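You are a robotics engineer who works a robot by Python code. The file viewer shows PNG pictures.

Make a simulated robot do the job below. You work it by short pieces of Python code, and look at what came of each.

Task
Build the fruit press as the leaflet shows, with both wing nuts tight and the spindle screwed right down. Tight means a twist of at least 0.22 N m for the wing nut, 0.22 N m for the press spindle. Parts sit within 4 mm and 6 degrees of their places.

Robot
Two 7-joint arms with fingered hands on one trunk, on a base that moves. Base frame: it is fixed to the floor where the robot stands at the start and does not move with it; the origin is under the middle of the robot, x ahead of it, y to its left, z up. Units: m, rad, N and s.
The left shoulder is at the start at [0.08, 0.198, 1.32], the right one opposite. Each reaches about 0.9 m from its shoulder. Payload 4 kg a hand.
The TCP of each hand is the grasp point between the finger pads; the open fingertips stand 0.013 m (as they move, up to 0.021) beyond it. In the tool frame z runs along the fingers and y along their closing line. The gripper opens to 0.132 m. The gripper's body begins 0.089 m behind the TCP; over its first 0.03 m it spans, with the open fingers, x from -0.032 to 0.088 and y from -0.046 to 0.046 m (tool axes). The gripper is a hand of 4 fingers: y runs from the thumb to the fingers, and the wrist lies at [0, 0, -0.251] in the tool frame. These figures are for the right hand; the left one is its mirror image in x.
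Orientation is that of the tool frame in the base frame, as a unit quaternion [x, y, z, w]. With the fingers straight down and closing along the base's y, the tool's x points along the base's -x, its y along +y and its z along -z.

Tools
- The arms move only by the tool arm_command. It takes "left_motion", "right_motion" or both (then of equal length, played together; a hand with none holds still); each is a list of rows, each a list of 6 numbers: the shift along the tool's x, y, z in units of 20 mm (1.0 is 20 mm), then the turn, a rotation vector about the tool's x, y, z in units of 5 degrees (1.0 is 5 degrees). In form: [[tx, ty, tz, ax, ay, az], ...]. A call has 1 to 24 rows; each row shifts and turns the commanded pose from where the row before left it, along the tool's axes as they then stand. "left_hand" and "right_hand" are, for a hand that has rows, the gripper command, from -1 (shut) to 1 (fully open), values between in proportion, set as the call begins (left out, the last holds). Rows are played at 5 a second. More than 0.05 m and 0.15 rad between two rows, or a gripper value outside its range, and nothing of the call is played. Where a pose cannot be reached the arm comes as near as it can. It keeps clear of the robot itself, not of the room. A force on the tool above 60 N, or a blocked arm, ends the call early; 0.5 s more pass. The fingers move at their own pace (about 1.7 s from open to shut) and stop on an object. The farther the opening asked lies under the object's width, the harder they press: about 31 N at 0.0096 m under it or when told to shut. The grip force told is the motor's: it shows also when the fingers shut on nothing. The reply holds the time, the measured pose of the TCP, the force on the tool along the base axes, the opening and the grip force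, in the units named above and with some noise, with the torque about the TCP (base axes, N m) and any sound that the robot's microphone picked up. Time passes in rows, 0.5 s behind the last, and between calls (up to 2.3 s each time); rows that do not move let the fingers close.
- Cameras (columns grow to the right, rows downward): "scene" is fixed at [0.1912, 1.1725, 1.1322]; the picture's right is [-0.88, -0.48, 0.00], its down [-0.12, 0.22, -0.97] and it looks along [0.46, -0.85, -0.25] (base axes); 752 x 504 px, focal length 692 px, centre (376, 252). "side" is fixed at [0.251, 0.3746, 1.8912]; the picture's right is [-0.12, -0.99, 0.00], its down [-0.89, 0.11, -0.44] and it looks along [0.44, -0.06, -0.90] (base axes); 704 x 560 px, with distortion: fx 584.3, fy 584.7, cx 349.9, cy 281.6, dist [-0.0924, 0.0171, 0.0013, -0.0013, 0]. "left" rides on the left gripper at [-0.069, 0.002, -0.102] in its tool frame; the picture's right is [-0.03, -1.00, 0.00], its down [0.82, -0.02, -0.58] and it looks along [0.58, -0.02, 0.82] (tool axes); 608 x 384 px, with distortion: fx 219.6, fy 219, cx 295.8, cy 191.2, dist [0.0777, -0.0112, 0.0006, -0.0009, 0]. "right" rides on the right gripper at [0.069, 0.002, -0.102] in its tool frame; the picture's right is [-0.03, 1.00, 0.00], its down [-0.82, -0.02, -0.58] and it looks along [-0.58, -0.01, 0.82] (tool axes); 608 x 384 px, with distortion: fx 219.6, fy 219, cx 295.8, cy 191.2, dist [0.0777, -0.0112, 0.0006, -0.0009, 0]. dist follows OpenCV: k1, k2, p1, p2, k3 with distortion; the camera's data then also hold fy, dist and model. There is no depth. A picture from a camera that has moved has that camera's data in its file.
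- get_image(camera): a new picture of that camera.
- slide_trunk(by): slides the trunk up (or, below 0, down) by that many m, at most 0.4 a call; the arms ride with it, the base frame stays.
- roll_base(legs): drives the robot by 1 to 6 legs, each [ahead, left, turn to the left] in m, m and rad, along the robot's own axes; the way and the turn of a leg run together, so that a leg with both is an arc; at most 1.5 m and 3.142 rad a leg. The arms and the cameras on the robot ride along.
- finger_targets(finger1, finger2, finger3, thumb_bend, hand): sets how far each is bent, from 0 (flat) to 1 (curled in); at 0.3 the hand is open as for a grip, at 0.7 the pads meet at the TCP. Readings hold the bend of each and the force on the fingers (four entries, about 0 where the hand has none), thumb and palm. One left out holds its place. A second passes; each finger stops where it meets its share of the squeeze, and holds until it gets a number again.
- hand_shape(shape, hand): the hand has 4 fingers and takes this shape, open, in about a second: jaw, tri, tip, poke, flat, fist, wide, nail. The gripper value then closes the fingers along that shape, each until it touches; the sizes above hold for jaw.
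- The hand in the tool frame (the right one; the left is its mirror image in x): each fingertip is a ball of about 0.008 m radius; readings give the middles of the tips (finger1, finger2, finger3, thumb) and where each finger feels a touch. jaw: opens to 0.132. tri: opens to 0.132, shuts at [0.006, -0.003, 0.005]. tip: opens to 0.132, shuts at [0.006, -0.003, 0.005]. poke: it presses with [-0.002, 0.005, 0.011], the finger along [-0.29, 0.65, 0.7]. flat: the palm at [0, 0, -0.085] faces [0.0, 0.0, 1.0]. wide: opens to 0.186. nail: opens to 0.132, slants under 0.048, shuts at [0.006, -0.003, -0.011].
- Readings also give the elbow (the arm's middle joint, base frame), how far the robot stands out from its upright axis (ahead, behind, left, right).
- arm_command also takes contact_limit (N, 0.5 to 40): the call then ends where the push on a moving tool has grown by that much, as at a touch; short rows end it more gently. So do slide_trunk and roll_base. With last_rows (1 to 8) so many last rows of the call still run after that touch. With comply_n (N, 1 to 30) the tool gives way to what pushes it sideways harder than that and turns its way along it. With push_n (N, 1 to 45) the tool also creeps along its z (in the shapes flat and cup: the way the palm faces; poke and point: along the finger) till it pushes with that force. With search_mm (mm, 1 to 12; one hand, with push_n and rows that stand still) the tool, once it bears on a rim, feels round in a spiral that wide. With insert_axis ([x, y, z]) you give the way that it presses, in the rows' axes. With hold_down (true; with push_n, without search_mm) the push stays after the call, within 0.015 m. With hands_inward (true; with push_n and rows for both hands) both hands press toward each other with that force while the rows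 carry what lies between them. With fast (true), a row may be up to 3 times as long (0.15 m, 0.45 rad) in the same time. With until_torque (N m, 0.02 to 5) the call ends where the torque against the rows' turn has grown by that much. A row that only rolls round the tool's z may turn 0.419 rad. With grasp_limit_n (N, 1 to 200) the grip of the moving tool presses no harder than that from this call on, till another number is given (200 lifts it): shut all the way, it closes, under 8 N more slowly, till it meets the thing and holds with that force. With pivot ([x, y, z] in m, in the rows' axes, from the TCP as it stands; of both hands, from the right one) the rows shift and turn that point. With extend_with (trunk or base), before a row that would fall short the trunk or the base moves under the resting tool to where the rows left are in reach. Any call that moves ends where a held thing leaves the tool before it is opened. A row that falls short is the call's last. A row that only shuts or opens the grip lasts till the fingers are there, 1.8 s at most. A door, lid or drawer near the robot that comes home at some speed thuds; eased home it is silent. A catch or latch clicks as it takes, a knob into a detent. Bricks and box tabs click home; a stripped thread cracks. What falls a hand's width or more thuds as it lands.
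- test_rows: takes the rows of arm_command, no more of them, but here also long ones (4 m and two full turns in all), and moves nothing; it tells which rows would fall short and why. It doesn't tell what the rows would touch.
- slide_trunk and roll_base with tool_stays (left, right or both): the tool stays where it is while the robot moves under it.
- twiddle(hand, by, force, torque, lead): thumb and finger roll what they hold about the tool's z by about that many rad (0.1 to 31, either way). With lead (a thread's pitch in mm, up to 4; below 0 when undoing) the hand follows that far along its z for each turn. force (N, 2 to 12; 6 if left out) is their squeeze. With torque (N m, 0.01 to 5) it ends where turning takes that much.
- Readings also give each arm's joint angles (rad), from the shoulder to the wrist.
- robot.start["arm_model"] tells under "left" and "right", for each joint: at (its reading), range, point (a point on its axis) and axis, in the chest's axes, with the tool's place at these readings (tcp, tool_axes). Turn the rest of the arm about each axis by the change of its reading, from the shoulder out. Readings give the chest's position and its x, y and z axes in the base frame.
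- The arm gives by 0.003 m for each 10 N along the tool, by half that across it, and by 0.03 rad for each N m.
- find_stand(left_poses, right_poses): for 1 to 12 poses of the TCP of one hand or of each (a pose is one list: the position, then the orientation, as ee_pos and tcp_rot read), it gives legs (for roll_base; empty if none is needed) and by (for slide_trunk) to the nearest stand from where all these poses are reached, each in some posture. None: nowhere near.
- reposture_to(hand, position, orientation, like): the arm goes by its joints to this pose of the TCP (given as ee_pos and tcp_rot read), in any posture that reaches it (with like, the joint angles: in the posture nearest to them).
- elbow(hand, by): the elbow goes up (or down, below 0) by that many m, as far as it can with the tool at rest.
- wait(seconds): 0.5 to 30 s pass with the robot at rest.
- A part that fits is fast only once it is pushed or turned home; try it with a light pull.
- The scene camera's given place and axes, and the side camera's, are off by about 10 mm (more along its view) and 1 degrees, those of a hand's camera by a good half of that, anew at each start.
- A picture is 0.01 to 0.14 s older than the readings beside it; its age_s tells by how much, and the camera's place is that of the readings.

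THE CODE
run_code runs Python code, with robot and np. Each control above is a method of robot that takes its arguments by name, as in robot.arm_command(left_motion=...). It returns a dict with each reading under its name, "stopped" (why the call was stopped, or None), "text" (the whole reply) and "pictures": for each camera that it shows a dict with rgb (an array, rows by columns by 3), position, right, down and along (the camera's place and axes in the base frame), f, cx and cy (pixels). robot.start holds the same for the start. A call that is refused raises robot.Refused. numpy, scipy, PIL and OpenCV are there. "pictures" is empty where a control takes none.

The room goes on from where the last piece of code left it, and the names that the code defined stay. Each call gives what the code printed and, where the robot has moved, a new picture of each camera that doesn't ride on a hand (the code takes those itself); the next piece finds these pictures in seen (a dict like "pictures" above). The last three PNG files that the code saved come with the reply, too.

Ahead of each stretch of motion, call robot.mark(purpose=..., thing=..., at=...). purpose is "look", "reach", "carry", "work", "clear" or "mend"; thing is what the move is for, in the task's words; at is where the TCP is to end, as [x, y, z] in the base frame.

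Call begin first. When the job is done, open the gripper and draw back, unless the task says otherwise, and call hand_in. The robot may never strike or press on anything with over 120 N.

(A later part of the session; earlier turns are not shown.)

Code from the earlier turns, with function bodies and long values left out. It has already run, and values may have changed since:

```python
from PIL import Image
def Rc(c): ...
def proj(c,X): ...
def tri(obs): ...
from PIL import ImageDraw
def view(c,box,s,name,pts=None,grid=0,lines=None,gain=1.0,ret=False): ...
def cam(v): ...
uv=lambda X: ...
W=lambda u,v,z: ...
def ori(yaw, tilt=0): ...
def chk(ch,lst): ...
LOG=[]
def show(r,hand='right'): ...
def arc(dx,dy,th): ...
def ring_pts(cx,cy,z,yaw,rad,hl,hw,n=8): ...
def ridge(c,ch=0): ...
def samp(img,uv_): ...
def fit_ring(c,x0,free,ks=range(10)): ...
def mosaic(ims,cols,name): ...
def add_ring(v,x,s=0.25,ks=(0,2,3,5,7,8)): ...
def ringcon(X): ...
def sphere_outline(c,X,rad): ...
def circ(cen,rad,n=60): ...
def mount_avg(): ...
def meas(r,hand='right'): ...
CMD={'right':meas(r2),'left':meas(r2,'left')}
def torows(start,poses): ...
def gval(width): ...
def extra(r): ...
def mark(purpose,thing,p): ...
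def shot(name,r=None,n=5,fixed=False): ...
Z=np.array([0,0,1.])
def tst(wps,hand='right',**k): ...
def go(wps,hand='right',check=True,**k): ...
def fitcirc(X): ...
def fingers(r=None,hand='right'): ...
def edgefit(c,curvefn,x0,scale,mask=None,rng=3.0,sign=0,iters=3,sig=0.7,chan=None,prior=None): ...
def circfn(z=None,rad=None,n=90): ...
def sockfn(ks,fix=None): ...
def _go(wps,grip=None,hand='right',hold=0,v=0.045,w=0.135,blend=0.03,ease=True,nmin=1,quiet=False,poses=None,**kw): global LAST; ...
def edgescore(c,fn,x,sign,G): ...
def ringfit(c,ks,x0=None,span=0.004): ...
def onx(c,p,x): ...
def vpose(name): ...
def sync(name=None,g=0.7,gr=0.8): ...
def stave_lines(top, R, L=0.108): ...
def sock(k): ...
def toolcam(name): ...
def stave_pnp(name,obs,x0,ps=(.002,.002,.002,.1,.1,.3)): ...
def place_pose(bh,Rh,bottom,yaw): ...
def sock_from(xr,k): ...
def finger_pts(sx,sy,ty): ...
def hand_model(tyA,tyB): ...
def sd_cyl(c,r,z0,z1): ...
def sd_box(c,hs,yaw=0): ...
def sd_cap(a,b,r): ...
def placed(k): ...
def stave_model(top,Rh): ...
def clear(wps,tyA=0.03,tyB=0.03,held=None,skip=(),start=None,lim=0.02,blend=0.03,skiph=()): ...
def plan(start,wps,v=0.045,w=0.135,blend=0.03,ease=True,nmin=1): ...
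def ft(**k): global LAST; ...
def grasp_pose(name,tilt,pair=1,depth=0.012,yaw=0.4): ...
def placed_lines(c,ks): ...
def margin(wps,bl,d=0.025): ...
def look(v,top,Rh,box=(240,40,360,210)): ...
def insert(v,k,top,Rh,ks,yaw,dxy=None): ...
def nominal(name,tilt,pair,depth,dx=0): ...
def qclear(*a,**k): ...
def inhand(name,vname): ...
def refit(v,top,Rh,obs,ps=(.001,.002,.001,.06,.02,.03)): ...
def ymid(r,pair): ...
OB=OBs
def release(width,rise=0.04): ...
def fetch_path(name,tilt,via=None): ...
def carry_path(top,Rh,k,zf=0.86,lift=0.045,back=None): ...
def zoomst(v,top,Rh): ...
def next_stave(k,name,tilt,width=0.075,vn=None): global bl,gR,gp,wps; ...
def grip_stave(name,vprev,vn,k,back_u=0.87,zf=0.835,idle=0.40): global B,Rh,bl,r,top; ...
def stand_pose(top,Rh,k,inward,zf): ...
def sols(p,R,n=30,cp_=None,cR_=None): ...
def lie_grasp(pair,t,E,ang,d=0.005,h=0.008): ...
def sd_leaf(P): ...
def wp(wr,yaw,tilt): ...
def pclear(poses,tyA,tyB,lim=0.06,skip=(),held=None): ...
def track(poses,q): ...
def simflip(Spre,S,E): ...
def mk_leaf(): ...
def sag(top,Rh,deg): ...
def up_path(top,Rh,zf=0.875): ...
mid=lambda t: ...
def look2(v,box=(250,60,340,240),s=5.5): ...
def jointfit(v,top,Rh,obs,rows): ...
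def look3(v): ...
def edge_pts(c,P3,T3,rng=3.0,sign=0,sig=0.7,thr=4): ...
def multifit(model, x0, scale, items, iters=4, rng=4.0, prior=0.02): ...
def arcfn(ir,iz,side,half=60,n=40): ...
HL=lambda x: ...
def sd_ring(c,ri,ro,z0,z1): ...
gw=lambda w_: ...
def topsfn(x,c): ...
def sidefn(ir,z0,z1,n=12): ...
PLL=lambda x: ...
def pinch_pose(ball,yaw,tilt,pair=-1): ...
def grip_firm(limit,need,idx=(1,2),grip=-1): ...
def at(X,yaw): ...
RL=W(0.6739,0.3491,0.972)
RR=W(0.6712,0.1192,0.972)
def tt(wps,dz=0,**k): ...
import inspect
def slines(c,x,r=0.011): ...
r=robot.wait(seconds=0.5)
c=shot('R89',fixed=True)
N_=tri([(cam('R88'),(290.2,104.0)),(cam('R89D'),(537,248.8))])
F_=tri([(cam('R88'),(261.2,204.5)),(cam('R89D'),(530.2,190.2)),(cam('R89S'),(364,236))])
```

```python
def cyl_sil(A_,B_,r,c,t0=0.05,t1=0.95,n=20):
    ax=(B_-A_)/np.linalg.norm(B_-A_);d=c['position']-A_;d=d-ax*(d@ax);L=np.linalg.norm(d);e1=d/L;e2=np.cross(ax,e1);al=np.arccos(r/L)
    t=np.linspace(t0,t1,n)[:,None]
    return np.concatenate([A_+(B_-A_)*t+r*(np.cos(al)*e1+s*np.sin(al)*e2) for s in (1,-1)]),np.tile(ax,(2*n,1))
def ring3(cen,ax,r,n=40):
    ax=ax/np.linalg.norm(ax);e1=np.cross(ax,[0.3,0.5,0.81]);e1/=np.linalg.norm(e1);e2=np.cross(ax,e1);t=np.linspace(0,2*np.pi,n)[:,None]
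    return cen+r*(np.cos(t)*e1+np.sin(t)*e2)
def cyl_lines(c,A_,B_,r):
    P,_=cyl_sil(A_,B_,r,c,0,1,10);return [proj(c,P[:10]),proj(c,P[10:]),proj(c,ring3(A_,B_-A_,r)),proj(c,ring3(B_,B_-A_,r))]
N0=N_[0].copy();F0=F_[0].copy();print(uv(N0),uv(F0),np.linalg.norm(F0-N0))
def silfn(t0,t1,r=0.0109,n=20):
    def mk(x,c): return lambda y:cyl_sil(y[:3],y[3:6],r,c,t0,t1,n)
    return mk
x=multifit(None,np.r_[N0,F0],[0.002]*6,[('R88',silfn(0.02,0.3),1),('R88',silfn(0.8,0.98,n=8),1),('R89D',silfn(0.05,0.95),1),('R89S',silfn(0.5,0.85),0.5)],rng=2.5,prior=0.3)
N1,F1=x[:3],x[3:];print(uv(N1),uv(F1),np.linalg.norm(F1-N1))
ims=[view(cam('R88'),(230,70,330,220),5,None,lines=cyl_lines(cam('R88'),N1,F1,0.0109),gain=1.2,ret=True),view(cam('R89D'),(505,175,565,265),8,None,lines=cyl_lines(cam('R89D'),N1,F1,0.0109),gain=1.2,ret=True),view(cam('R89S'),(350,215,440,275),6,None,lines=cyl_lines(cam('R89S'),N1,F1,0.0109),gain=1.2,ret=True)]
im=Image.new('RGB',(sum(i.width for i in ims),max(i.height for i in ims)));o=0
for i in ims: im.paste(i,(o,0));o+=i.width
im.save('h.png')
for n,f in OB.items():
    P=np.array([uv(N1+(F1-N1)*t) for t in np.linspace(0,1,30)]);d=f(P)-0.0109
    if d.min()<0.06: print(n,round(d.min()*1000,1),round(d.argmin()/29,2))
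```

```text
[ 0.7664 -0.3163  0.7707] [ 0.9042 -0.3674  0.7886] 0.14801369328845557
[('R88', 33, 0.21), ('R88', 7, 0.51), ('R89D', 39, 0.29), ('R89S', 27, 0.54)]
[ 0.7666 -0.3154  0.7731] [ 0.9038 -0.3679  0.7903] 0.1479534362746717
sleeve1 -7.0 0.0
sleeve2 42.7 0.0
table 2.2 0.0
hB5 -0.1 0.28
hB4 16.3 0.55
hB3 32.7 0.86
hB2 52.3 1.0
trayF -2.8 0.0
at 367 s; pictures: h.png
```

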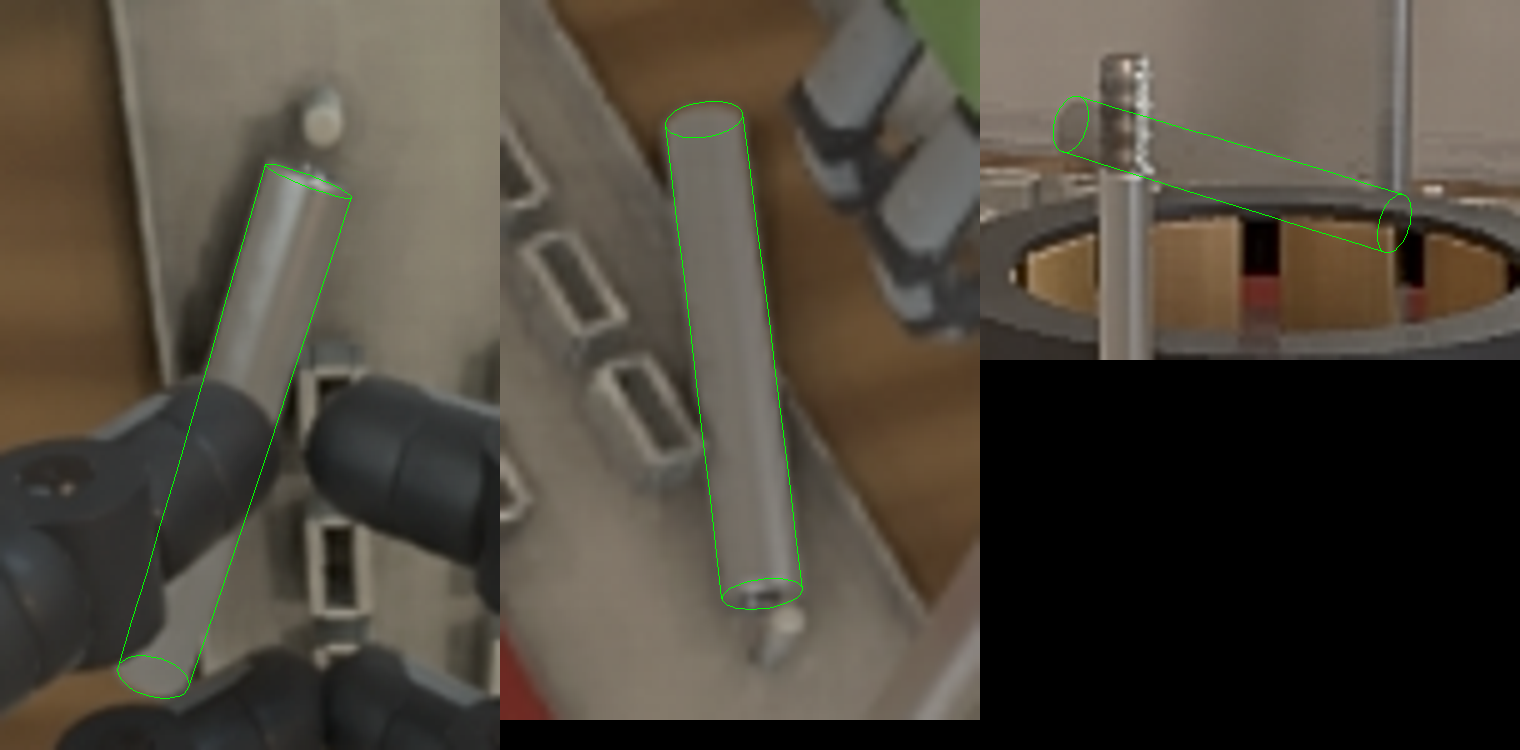

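```python
for r in LOG[-26:]:
    if 'right_ee_pos' not in r: continue
    print(r['t'],r['right_shape'],uv(np.array(r['right_ee_pos'])).round(4),'F',r['right_force'],'w',r['right_width'],'ff',r['right_finger forces'])
    print('     tips',r['right_fingertips'],'\n     touch',r.get('right_touch'))
seen_=set()
for r in LOG:
    if 'right_shape' in r:
        k=(r['right_shape'],tuple(np.round(r['right_bend'],1)))
        if k not in seen_ and r['right_shape']!='wide': seen_.add(k);print(r['t'],k,r['right_width'],r['right_fingertips'])
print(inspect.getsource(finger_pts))
```

```text
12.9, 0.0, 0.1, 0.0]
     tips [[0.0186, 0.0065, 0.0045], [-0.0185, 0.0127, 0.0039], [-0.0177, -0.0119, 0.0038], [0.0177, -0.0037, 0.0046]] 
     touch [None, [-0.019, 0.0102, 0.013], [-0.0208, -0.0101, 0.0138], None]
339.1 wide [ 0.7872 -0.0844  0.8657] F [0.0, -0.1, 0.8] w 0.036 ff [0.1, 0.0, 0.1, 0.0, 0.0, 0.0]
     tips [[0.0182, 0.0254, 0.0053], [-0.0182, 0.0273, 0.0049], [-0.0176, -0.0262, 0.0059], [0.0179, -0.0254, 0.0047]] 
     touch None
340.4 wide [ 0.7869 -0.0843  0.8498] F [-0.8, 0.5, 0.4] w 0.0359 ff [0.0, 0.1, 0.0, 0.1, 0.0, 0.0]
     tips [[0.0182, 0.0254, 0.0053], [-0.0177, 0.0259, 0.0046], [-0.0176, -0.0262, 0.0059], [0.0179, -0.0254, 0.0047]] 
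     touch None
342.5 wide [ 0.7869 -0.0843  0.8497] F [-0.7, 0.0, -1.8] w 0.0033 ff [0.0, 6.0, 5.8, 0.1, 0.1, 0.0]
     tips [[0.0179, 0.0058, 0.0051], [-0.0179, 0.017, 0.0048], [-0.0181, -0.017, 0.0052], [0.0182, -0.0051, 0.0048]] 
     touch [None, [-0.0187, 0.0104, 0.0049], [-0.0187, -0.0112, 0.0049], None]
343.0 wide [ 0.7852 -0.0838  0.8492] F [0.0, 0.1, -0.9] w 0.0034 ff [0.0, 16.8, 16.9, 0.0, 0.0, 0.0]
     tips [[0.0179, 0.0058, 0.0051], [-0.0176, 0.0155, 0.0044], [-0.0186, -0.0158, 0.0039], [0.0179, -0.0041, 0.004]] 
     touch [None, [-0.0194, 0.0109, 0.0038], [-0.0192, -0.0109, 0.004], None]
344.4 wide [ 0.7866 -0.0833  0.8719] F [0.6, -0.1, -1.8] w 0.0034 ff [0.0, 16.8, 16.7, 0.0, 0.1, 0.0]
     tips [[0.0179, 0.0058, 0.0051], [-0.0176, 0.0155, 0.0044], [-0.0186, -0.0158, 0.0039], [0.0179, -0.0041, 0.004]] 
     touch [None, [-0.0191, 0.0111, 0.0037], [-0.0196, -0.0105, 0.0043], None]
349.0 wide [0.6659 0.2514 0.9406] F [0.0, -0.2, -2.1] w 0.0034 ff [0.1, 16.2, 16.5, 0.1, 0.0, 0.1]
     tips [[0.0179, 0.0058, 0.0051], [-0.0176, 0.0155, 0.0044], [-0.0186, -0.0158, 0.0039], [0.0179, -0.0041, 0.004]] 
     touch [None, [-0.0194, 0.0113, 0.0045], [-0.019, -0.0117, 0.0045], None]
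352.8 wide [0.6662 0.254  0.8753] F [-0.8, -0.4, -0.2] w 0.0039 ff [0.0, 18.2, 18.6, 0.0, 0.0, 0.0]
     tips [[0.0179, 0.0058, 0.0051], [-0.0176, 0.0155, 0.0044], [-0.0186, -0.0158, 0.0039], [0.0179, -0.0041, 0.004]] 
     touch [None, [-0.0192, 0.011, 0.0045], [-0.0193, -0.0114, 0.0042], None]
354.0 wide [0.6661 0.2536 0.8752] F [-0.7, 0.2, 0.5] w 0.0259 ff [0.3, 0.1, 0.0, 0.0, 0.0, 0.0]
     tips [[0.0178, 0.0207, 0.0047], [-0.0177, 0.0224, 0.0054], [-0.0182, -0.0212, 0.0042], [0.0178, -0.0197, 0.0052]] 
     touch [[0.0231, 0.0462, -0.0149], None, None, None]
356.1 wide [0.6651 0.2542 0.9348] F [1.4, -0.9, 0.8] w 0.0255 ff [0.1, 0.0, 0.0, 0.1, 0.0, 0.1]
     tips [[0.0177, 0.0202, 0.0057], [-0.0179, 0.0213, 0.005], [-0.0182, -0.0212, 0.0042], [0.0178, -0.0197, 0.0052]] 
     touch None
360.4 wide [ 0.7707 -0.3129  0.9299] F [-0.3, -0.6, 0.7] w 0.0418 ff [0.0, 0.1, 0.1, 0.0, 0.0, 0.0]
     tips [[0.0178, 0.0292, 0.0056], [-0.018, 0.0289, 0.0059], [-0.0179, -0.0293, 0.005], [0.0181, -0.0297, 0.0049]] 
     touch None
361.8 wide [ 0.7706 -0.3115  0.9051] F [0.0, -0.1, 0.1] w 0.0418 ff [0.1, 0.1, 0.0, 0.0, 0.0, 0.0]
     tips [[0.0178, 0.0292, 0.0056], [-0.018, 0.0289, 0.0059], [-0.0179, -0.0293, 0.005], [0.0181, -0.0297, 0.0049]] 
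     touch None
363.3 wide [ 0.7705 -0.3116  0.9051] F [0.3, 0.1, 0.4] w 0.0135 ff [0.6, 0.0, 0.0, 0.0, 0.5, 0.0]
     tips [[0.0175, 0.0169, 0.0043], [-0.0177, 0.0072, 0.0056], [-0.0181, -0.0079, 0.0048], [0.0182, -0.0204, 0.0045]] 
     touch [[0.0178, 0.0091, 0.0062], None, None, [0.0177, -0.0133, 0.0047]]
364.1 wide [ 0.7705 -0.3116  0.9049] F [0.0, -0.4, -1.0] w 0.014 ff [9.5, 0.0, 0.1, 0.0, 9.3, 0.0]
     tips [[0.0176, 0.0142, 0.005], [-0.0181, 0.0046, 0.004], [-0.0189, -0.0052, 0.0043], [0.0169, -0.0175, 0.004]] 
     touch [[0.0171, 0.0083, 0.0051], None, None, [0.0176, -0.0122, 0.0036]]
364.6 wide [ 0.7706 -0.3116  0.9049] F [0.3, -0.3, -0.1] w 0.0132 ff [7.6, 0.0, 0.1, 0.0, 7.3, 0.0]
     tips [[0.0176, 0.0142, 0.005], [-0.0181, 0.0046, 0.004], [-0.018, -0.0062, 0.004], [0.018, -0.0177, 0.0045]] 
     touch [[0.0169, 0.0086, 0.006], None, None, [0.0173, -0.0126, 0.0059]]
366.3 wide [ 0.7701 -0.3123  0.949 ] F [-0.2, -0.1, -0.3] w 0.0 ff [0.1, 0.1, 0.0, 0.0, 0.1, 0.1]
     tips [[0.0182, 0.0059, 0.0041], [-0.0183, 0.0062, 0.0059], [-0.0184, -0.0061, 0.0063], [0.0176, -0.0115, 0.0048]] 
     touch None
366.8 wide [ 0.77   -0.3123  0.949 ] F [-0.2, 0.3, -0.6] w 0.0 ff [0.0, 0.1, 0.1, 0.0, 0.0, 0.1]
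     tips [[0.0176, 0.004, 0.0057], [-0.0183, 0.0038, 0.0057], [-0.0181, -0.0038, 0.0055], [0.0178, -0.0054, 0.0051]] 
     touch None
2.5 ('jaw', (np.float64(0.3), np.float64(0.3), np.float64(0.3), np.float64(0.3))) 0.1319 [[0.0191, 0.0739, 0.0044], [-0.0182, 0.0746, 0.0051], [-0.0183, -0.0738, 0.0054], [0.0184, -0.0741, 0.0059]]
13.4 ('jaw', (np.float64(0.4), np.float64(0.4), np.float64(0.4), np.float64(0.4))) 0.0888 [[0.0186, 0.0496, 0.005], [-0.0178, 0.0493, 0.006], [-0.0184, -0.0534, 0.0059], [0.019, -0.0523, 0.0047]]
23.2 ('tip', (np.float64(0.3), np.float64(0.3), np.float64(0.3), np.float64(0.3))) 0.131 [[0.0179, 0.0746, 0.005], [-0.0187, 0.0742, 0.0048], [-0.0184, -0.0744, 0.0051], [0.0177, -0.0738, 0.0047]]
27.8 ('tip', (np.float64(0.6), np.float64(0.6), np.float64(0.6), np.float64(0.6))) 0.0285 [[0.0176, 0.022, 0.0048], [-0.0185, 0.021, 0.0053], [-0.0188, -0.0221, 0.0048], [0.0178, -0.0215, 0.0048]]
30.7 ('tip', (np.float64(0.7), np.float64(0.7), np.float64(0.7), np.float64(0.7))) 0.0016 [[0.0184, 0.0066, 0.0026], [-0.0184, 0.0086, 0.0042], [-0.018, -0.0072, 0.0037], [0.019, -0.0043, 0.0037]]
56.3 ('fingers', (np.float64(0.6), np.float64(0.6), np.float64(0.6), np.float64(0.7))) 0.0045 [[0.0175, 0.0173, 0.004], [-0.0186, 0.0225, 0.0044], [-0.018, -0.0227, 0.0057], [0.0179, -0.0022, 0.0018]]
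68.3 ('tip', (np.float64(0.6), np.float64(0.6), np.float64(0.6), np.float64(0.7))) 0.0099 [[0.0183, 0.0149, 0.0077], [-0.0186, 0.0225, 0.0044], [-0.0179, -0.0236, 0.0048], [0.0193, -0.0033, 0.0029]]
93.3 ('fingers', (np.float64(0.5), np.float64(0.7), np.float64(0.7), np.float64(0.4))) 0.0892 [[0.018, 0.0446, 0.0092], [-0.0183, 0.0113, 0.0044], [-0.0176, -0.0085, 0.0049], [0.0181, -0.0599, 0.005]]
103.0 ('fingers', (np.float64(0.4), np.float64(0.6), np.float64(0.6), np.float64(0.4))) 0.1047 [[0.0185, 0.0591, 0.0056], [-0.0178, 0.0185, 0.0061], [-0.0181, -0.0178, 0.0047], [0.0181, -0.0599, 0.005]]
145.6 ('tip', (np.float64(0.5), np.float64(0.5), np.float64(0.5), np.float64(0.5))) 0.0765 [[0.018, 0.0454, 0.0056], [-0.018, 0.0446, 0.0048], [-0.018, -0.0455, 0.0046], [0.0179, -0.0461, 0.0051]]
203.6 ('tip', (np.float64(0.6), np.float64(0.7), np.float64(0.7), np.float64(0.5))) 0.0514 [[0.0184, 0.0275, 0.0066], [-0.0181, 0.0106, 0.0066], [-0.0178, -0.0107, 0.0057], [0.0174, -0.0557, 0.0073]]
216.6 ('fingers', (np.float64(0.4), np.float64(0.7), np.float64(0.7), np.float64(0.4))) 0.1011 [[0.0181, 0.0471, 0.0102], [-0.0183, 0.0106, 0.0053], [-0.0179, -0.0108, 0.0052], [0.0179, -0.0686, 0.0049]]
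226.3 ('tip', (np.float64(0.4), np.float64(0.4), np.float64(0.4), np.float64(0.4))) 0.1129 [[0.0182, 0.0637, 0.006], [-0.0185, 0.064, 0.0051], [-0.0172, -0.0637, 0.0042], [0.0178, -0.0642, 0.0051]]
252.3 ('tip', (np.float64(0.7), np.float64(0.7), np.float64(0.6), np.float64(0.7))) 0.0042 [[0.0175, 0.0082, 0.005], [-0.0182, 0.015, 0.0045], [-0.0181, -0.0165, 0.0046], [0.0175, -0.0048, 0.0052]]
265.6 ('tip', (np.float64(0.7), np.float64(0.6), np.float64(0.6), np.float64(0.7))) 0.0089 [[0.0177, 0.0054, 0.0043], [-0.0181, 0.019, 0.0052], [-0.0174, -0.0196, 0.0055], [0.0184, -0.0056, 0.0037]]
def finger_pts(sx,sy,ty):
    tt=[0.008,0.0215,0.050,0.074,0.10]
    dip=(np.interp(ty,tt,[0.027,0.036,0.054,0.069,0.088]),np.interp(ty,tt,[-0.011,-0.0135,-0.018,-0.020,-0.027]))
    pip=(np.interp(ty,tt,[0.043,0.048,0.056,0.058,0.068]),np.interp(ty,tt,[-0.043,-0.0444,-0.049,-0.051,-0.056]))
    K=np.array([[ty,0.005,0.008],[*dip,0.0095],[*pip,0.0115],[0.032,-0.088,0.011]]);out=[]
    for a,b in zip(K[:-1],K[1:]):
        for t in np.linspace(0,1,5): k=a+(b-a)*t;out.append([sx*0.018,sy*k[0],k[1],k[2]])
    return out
at 367 s; pictures: none, as the robot has not moved
```

```python
ims=[]
for n in ['R78','R79','R80','R81','R82','R83','R85','R86']:
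    try:
        im=view(cam(n),(220,110,380,270),2.5,None,gain=1.3,ret=True);ImageDraw.Draw(im).text((5,5),n,fill=(255,255,0));ims.append(im)
    except Exception as e: print(n,e)
im=Image.new('RGB',(1600,800))
for i,a in enumerate(ims): im.paste(a,((i%4)*400,(i//4)*400))
im.save('h.png')
for r in LOG[-8:-2]:
    print(r['t'],[l for l in r['text'].split('\n') if not l.startswith(('left_','right_','t:','chest','stands','robot x','trunk','right joints'))])
```

```text
356.1 []
360.4 []
361.8 []
363.3 []
364.1 []
364.6 []
at 367 s; pictures: h.png
```

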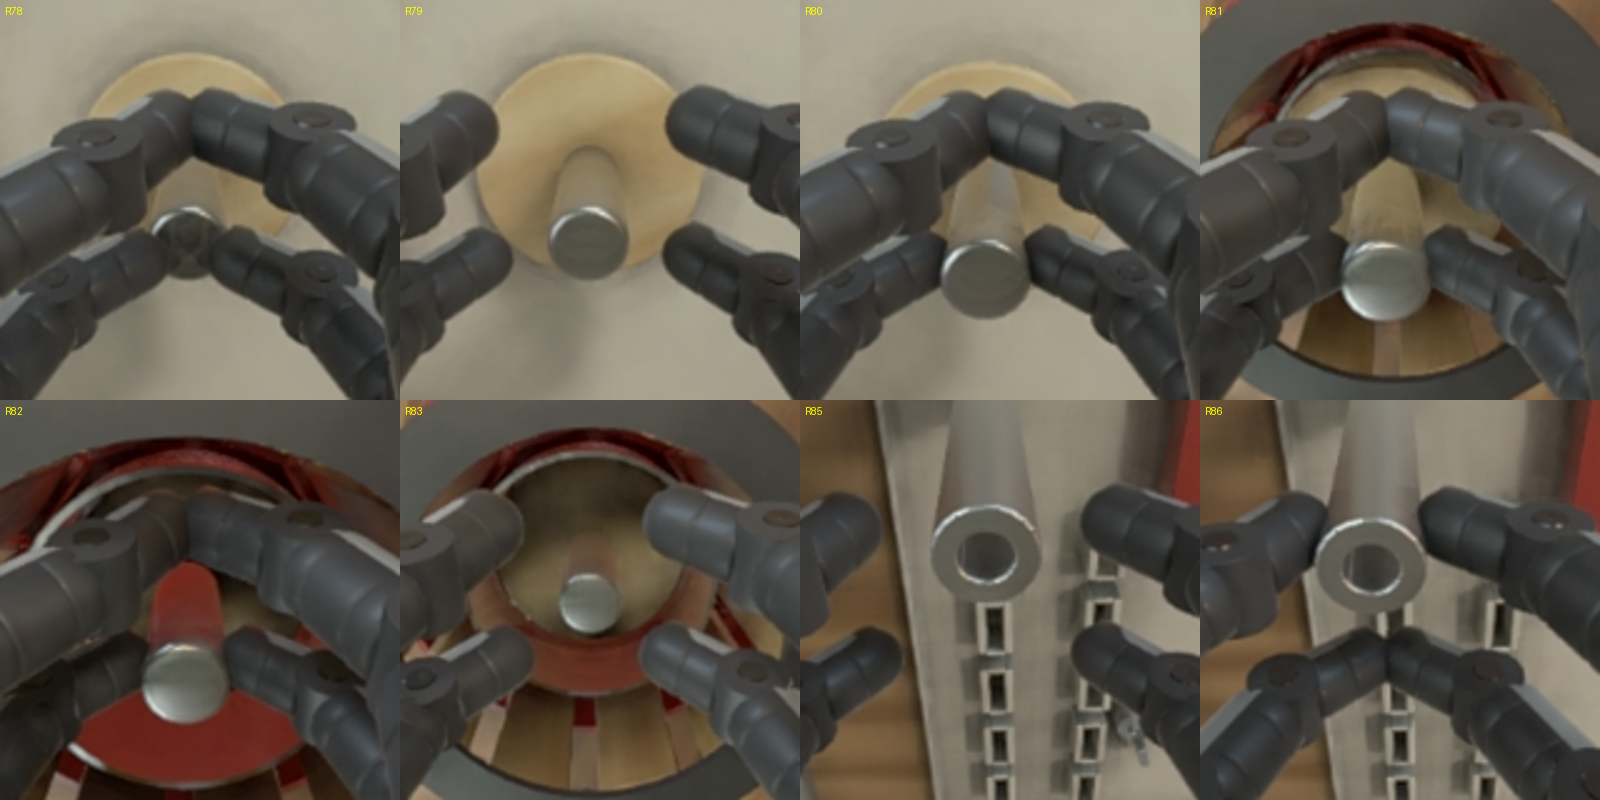

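```python
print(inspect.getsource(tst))
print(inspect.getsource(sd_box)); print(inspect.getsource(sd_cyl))
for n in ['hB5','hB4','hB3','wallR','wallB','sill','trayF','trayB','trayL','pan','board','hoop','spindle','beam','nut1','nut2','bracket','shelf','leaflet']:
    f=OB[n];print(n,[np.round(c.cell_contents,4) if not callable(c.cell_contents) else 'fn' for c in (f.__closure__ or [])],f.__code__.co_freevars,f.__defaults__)
for r in LOG:
    if 'right_finger forces' in r and sum(np.array(r['right_finger forces'])>3)>=3: print(r['t'],r['right_shape'],r['right_finger forces'],r['right_finger_force'],r['right_force'])
for r in LOG[-16:]: print(r['t'],r['right_finger_force'],r['right_finger forces'])
print(robot.start['arm_model']['right'])
```

```text
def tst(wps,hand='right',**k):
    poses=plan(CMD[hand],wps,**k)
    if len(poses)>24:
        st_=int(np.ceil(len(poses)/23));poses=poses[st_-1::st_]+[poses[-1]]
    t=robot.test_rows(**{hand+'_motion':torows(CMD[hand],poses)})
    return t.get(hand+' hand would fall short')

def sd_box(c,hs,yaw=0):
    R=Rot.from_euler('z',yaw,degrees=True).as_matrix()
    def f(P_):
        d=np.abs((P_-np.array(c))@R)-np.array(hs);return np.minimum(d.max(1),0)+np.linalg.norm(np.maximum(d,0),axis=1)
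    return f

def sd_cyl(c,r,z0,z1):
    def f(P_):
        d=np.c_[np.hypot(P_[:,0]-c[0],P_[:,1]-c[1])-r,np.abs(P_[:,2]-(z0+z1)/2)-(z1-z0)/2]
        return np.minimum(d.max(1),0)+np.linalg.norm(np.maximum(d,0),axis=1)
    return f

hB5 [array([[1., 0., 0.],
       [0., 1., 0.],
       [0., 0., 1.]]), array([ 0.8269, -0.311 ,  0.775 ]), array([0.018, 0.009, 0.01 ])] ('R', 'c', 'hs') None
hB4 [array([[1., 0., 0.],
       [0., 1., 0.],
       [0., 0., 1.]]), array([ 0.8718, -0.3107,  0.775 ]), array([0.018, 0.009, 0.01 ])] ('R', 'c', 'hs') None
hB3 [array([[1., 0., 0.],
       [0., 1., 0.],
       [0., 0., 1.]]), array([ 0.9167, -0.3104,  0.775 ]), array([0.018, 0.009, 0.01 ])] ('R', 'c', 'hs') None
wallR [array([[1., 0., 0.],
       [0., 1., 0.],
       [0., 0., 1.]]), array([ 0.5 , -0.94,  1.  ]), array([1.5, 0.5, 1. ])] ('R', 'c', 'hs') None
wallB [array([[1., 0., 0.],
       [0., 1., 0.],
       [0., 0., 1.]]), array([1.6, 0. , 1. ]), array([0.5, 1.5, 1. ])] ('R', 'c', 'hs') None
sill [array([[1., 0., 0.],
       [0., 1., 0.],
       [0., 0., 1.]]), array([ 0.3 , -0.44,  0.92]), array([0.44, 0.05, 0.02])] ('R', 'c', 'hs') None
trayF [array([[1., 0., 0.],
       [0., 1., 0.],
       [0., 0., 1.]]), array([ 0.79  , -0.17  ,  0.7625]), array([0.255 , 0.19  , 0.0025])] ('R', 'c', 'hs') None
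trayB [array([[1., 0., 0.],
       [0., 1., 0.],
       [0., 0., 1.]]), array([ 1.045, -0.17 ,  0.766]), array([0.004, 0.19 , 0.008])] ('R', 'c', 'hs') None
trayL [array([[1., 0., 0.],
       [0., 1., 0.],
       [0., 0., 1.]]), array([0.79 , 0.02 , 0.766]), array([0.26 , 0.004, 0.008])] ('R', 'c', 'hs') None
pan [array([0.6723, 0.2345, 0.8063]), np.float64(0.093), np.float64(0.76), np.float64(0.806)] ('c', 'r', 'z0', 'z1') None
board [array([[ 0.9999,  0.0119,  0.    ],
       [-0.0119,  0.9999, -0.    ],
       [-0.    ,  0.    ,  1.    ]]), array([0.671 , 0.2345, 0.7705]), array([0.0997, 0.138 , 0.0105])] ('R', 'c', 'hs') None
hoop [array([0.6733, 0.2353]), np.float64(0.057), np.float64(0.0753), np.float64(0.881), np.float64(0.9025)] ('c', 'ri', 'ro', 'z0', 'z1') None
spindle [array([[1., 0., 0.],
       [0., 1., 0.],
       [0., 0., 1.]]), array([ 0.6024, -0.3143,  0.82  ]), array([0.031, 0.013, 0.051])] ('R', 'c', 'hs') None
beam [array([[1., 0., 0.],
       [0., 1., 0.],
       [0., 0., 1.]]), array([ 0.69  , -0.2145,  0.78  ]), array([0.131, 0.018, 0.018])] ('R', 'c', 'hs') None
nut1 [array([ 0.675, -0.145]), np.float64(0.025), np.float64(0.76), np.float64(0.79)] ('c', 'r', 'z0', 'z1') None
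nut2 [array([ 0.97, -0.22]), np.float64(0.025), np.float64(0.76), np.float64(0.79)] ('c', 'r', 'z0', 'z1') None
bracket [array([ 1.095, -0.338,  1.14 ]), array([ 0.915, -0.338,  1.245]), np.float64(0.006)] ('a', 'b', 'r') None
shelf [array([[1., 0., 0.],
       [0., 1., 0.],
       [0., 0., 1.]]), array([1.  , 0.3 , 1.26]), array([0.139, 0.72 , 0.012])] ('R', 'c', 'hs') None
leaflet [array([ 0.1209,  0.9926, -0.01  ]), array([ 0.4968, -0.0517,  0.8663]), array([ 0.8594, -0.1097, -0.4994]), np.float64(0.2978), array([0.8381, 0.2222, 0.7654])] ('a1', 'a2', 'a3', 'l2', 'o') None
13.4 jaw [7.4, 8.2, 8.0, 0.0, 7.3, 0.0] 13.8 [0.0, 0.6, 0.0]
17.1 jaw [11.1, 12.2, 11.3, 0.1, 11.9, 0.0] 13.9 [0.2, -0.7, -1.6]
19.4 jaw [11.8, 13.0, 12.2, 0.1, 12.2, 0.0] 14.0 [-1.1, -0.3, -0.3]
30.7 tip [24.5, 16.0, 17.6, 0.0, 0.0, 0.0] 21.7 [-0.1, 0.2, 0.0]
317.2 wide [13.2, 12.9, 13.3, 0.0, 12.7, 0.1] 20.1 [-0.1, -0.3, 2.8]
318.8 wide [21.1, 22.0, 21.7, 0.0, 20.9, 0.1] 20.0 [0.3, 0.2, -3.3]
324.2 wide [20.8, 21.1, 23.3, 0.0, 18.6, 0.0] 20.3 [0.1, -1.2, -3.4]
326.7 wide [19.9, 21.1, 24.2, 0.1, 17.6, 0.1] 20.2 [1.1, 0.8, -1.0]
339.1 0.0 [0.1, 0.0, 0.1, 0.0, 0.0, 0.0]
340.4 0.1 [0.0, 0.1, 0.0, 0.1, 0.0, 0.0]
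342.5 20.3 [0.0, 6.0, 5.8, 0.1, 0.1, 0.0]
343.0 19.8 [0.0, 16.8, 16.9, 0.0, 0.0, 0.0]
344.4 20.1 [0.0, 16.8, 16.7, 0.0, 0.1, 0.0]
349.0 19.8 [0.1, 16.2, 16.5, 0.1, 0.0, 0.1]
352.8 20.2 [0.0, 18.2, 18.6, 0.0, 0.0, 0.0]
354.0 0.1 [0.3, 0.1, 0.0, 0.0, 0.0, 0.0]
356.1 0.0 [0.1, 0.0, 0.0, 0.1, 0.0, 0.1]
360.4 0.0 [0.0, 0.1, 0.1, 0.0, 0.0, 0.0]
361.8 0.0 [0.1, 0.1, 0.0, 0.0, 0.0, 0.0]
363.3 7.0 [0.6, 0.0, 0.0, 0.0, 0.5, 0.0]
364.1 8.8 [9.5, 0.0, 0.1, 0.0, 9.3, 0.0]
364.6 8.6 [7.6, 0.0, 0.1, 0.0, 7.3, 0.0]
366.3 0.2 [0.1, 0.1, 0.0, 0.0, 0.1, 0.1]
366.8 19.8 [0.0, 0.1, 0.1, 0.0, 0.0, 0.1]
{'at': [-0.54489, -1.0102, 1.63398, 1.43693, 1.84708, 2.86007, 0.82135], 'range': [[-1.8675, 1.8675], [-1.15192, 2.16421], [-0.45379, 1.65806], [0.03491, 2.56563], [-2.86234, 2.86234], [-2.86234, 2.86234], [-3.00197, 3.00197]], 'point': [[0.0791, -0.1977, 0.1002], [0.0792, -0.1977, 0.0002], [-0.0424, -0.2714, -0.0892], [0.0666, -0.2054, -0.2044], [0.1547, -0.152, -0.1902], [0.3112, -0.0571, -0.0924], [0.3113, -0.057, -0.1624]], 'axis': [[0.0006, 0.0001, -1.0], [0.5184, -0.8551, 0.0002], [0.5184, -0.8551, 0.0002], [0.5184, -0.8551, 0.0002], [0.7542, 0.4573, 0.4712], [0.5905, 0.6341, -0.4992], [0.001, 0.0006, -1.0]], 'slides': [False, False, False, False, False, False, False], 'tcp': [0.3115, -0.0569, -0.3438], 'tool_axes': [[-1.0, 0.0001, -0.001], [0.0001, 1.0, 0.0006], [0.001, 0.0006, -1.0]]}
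at 367 s; pictures: none, as the robot has not moved
```

```python
OB['peg1']=sd_cyl((0.753,-0.3117),0.005,0.76,0.79);OB.pop('sleeve1',None)
OB['trayR']=sd_box((0.79,-0.352,0.766),(0.26,0.003,0.008))
Ns=N1+0.002*Z;Fs=F1+0.001*Z
def lying_pose(Ns,Fs,t,dz=0.0):
    d=(Fs-Ns)/np.linalg.norm(Fs-Ns);z=-(Z-d*(Z@d));z/=np.linalg.norm(z);R=np.c_[d,np.cross(z,d),z]
    return Ns+(Fs-Ns)*t+z*(dz-0.005),R
for t in (0.62,0.66,0.70,0.74,0.78):
    p,R=lying_pose(Ns,Fs,t);print(t,uv(p).round(4),pclear([(p,R),(p-0.02*R[:,2],R)],0.024,0.024,lim=0.04))
p,R=lying_pose(Ns,Fs,0.72)
print(uv(R[:,0]),uv(ori(-201,-6.6)[:,0]))
p0,R0=CMD['right']
A=[(W(0.785,-0.305,0.945),ori(-60,0)),(W(0.81,-0.315,0.91),ori(-130,-2)),(p-0.06*R[:,2],ori(-195,-6)),(p-0.035*R[:,2],R)]
print(tst(A,w=0.15,blend=0.02));print(pclear(plan(CMD['right'],A,w=0.15,blend=0.02),0.024,0.024,lim=0.05))
def hpose(rod,psi,z):
    R=ori(psi-180,-90);return W(uv(rod)[0],uv(rod)[1],z)-0.005*R[:,2],R
for psi in (0,20,40,60,80,100):
    for rod,nm in ((RR,'R'),(RL,'L')):
        W_=A+[(p,R),(p+0.06*Z,R),(W(0.80,-0.20,0.95),ori(-170,-40)),(W(0.72,0.0,1.05),ori(psi-180,-80)),hpose(rod,psi,1.10)]
        t1=tt(W_);t2=tt(W_+[hpose(rod,psi,0.89)])
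        print(psi,nm,t1,'|',t2 if t2!=t1 else 'same')
```

```text
0.62 [ 0.8512 -0.3477  0.7901] [(-8.9, 'hB5', 'fingerB-1', 0.0), (1.6, 'hB4', 'fingerB-1', 0.0), (4.8, 'trayR', 'fingerB+1', 0.0), (10.2, 'trayF', 'fingerB-1', 0.0), (15.2, 'table', 'fingerB+1', 0.0), (15.3, 'hB3', 'fingerA-1', 0.0), (30.6, 'wallR', 'fingerA+1', 0.0), (35.6, 'hA4', 'fingerB-1', 0.0)]
0.66 [ 0.8566 -0.3498  0.7908] [(-3.7, 'hB5', 'fingerB-1', 0.0), (-3.0, 'hB4', 'fingerB-1', 0.0), (6.8, 'trayR', 'fingerB+1', 0.0), (10.8, 'trayF', 'fingerB-1', 0.0), (12.0, 'hB3', 'fingerA-1', 0.0), (15.8, 'table', 'fingerB+1', 0.0), (28.5, 'wallR', 'fingerA+1', 0.0), (37.3, 'hA4', 'fingerB-1', 0.0)]
0.7 [ 0.8621 -0.3519  0.7914] [(-4.4, 'hB4', 'fingerB-1', 0.0), (2.2, 'hB5', 'fingerB-1', 0.0), (8.8, 'trayR', 'fingerB+1', 0.0), (10.0, 'hB3', 'fingerA-1', 0.0), (11.5, 'trayF', 'fingerB-1', 0.0), (16.5, 'table', 'fingerB+1', 0.0), (26.4, 'wallR', 'fingerA+1', 0.0), (39.4, 'hA4', 'fingerB-1', 0.0)]
0.74 [ 0.8676 -0.354   0.7921] [(-3.0, 'hB4', 'fingerB-1', 0.0), (8.0, 'hB5', 'fingerB-1', 0.0), (9.7, 'hB3', 'fingerA-1', 0.0), (10.5, 'trayR', 'fingerA-1', 0.0), (12.1, 'trayF', 'fingerB-1', 0.0), (17.1, 'table', 'fingerB+1', 0.0), (24.3, 'wallR', 'fingerA+1', 0.0)]
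0.78 [ 0.8731 -0.3561  0.7927] [(-1.3, 'hB4', 'fingerB-1', 0.0), (10.0, 'trayR', 'fingerA-1', 0.0), (11.2, 'hB3', 'fingerA-1', 0.0), (12.8, 'trayF', 'fingerB-1', 0.0), (13.9, 'hB5', 'fingerB-1', 0.0), (17.8, 'table', 'fingerB+1', 0.0), (22.2, 'wallR', 'fingerA+1', 0.0), (38.7, 'hB2', 'fingerA-1', 0.0)]
[ 0.9284 -0.3551  0.1092] [ 0.9274 -0.356   0.1149]
None
[(26.8, 'hB4', 'fingerB-1', 1.0), (26.8, 'wallR', 'fingerA+1', 1.0), (27.8, 'hB5', 'fingerB-1', 1.0), (35.4, 'hB3', 'fingerA-1', 1.0), (38.7, 'sleeve2', 'fingerA-1', 0.15), (39.0, 'sill', 'fingerA-1', 0.0), (39.4, 'trayR', 'fingerB+1', 1.0), (40.4, 'shelf', 'wrist', 0.31), (46.6, 'trayF', 'fingerB-1', 1.0)]
0 R row 13, 14, 15, 16, 17 (row 13: the arm would meet the robot's body; short by 0.104 m and 0.314 rad; another posture of the arm reaches the last pose; with extend_with the robot looks for a place from which the rows are in reach) | row 13, 14, 15, 16, 17, 18, 19 (row 13: the arm would meet the robot's body; short by 0.112 m and 0.332 rad; another posture of the arm reaches the last pose; with extend_with the robot looks for a place from which the rows are in
0 L row 13, 14, 15, 16, 17, 18, 19 (row 13: the arm would meet the robot's body; short by 0.121 m and 0.367 rad; another posture of the arm reaches the last pose; with extend_with the robot looks for a place from which the rows are in | row 13, 14, 15, 16, 17, 18, 19, 20, 21 (row 13: the arm would meet the robot's body; short by 0.104 m and 0.314 rad; the last pose is in reach with the trunk moved by -0.2 m; with extend_with the robot looks for a place from which
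20 R row 13, 14, 15, 16, 17 (row 13: the arm would meet the robot's body; short by 0.095 m and 0.297 rad; another posture of the arm reaches the last pose; with extend_with the robot looks for a place from which the rows are in reach) | row 13, 14, 15, 16, 17, 18, 19 (row 13: the arm would meet the robot's body; short by 0.106 m and 0.332 rad; another posture of the arm reaches the last pose; with extend_with the robot looks for a place from which the rows are in
20 L row 13, 14, 15, 16, 17, 18, 19 (row 13: the arm would meet the robot's body; short by 0.119 m and 0.367 rad; another posture of the arm reaches the last pose; with extend_with the robot looks for a place from which the rows are in | row 13, 14, 15, 16, 17, 18, 19, 20, 21 (row 13: the arm would meet the robot's body; short by 0.095 m and 0.297 rad; another posture of the arm reaches the last pose; with extend_with the robot looks for a place from which the row
40 R row 13, 14, 15, 16, 17 (row 13: the arm would meet the robot's body; short by 0.083 m and 0.314 rad; another posture of the arm reaches the last pose; with extend_with the robot looks for a place from which the rows are in reach) | row 13, 14, 15, 16, 17, 18, 19 (row 13: the arm would meet the robot's body; short by 0.109 m and 0.401 rad; another posture of the arm reaches the last pose; with extend_with the robot looks for a place from which the rows are in
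40 L row 13, 14, 15, 16, 17, 18, 19 (row 13: the arm would meet the robot's body; short by 0.066 m and 0.227 rad; another posture of the arm reaches the last pose; with extend_with the robot looks for a place from which the rows are in | row 13, 14, 15, 16, 17, 18, 19, 20, 21 (row 13: the arm would meet the robot's body; short by 0.083 m and 0.314 rad; another posture of the arm reaches the last pose; with extend_with the robot looks for a place from which the row
60 R row 15, 16, 17, 18 (row 15: the arm would meet the robot's body; short by 0.01 m and 0.035 rad; the last pose is in reach with the trunk moved by -0.1 m; with extend_with the robot looks for a place from which the rows are in reac | row 16, 17, 18, 19, 20 (row 16: the arm would meet the robot's body; short by 0.102 m and 0.14 rad; the last pose is in reach with the trunk moved by 0.05 m; with extend_with the robot looks for a place from which the rows are in 
60 L row 16, 17, 18, 19, 20 (row 16: the arm would meet the robot's body; short by 0.119 m and 0.052 rad; another posture of the arm reaches the last pose; with extend_with the robot looks for a place from which the rows are in reach) | row 16, 17, 18, 19, 20, 21 (row 16: the arm would meet the robot's body; short by 0.12 m and 0.052 rad; another posture of the arm reaches the last pose; with extend_with the robot looks for a place from which the rows are in reac
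80 R row 17 (row 17: the arm would meet the robot's body; short by 0.045 m and 0.052 rad; another posture of the arm reaches the last pose; with extend_with the robot looks for a place from which the rows are in reach) | row 17 (row 17: the arm would meet the robot's body; short by 0.074 m and 0.105 rad; another posture of the arm reaches the last pose; with extend_with the robot looks for a place from which the rows are in reach)
80 L None | same
100 R None | same
100 L None | same
at 367 s; pictures: scene, side
```

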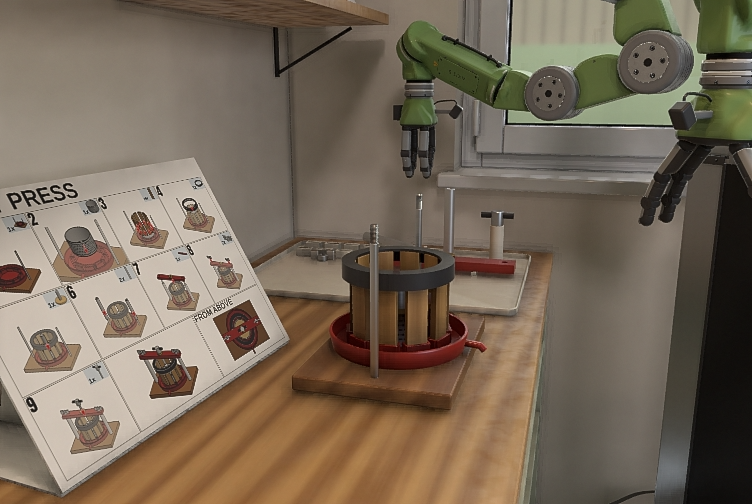

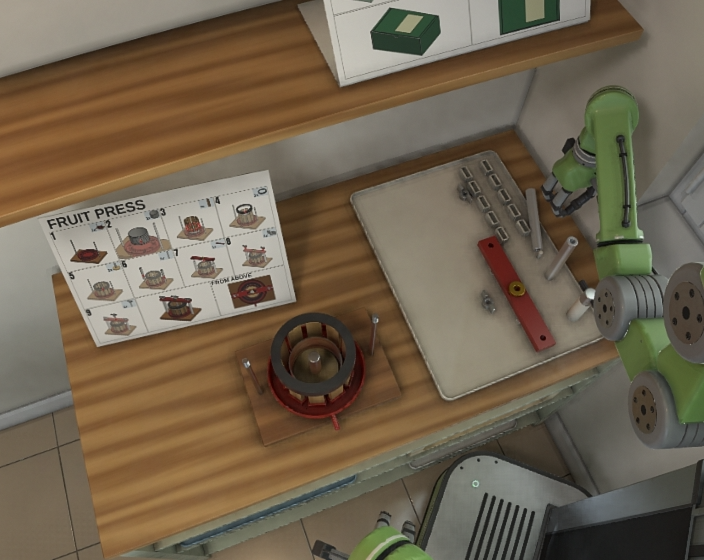

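```python
p,R=lying_pose(Ns,Fs,0.78)
A=[(W(0.785,-0.305,0.94),ori(-60,0)),(W(0.81,-0.315,0.905),ori(-130,-2)),(p-0.062*R[:,2],ori(-195,-6)),(p-0.032*R[:,2],R)]
print(pclear(plan(CMD['right'],A,w=0.2,blend=0.02),0.022,0.022,lim=0.04))
mark('mend','sleeve',p)
r=go(A,w=0.2,blend=0.02,grip=gw(0.028));fingers()
c=shot('R90',fixed=True)
view(c,(130,40,470,340),3.5,'h.png',gain=1.2,lines=cyl_lines(c,Ns,Fs,0.0109))
```

```text
[(24.0, 'wallR', 'fingerA+1', 1.0), (25.7, 'hB4', 'fingerB-1', 1.0), (29.5, 'hB5', 'fingerB-1', 1.0), (34.5, 'hB3', 'fingerA-1', 1.0), (37.8, 'sleeve2', 'fingerA-1', 0.15), (37.8, 'trayR', 'fingerB+1', 1.0)]
Traceback (most recent call last):
  File "code179", line 5, in <module>
    r=go(A,w=0.2,blend=0.02,grip=gw(0.028));fingers()
  File "code20", line 7, in go
    r=_go(wps,hand=hand,**k)
  File "code29", line 15, in _go
    r=robot.arm_command(**a,**kw);LOG.append(r);LAST=r
Refused: row 3 steps farther than a row can; nothing moved
at 367 s; pictures: scene, side
```

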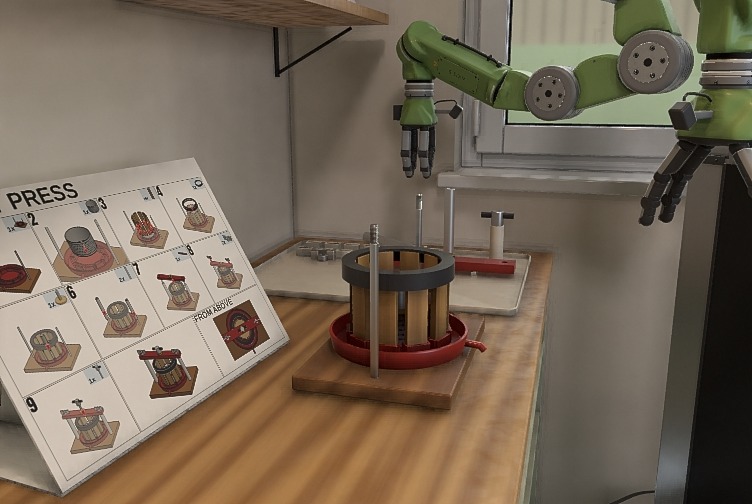

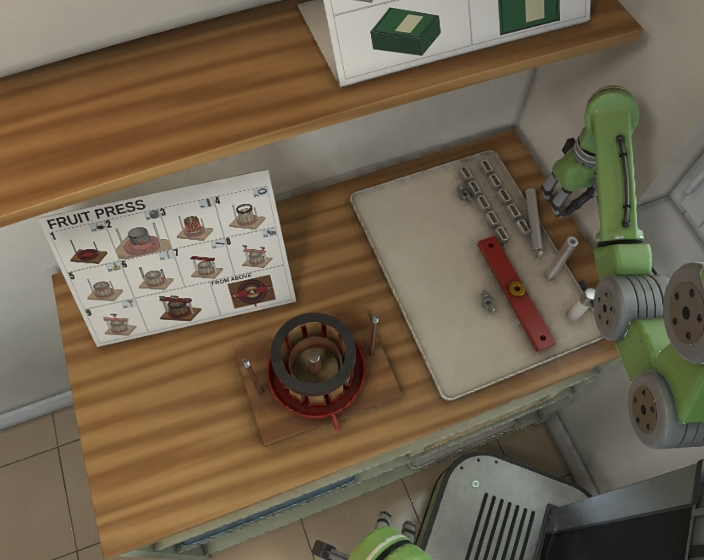

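```python
r=go(A,w=0.14,blend=0.02,grip=gw(0.028));fingers()
c=shot('R90',fixed=True)
view(c,(130,40,470,340),3.5,'h.png',gain=1.2,lines=cyl_lines(c,Ns,Fs,0.0109))
```

```text
t 373.7 stop None uvz [ 0.8718 -0.3536  0.8246] F [1.5, 0.4, 0.4] T [0.0, 0.03, 0.0] w 0.0276 g 0.2 q [1.166, -0.024, 1.216, 0.358, 0.524, -1.73, 2.126]
  err mm [2.  1.2 0.1] deg [-0.22  0.14  0.04] {"right joints allow a turn about the tool's z of": [0.873, -5.236]}
  bend [0.62, 0.62, 0.62, 0.61] forces [0.0, 0.1, 0.0, 0.1, 0.0, 0.0] tips [[0.017, 0.021, 0.0052], [-0.0181, 0.0217, 0.0046], [-0.0179, -0.0224, 0.0044], [0.0192, -0.022, 0.0056]] touch None
at 374 s; pictures: scene, side, h.png
```

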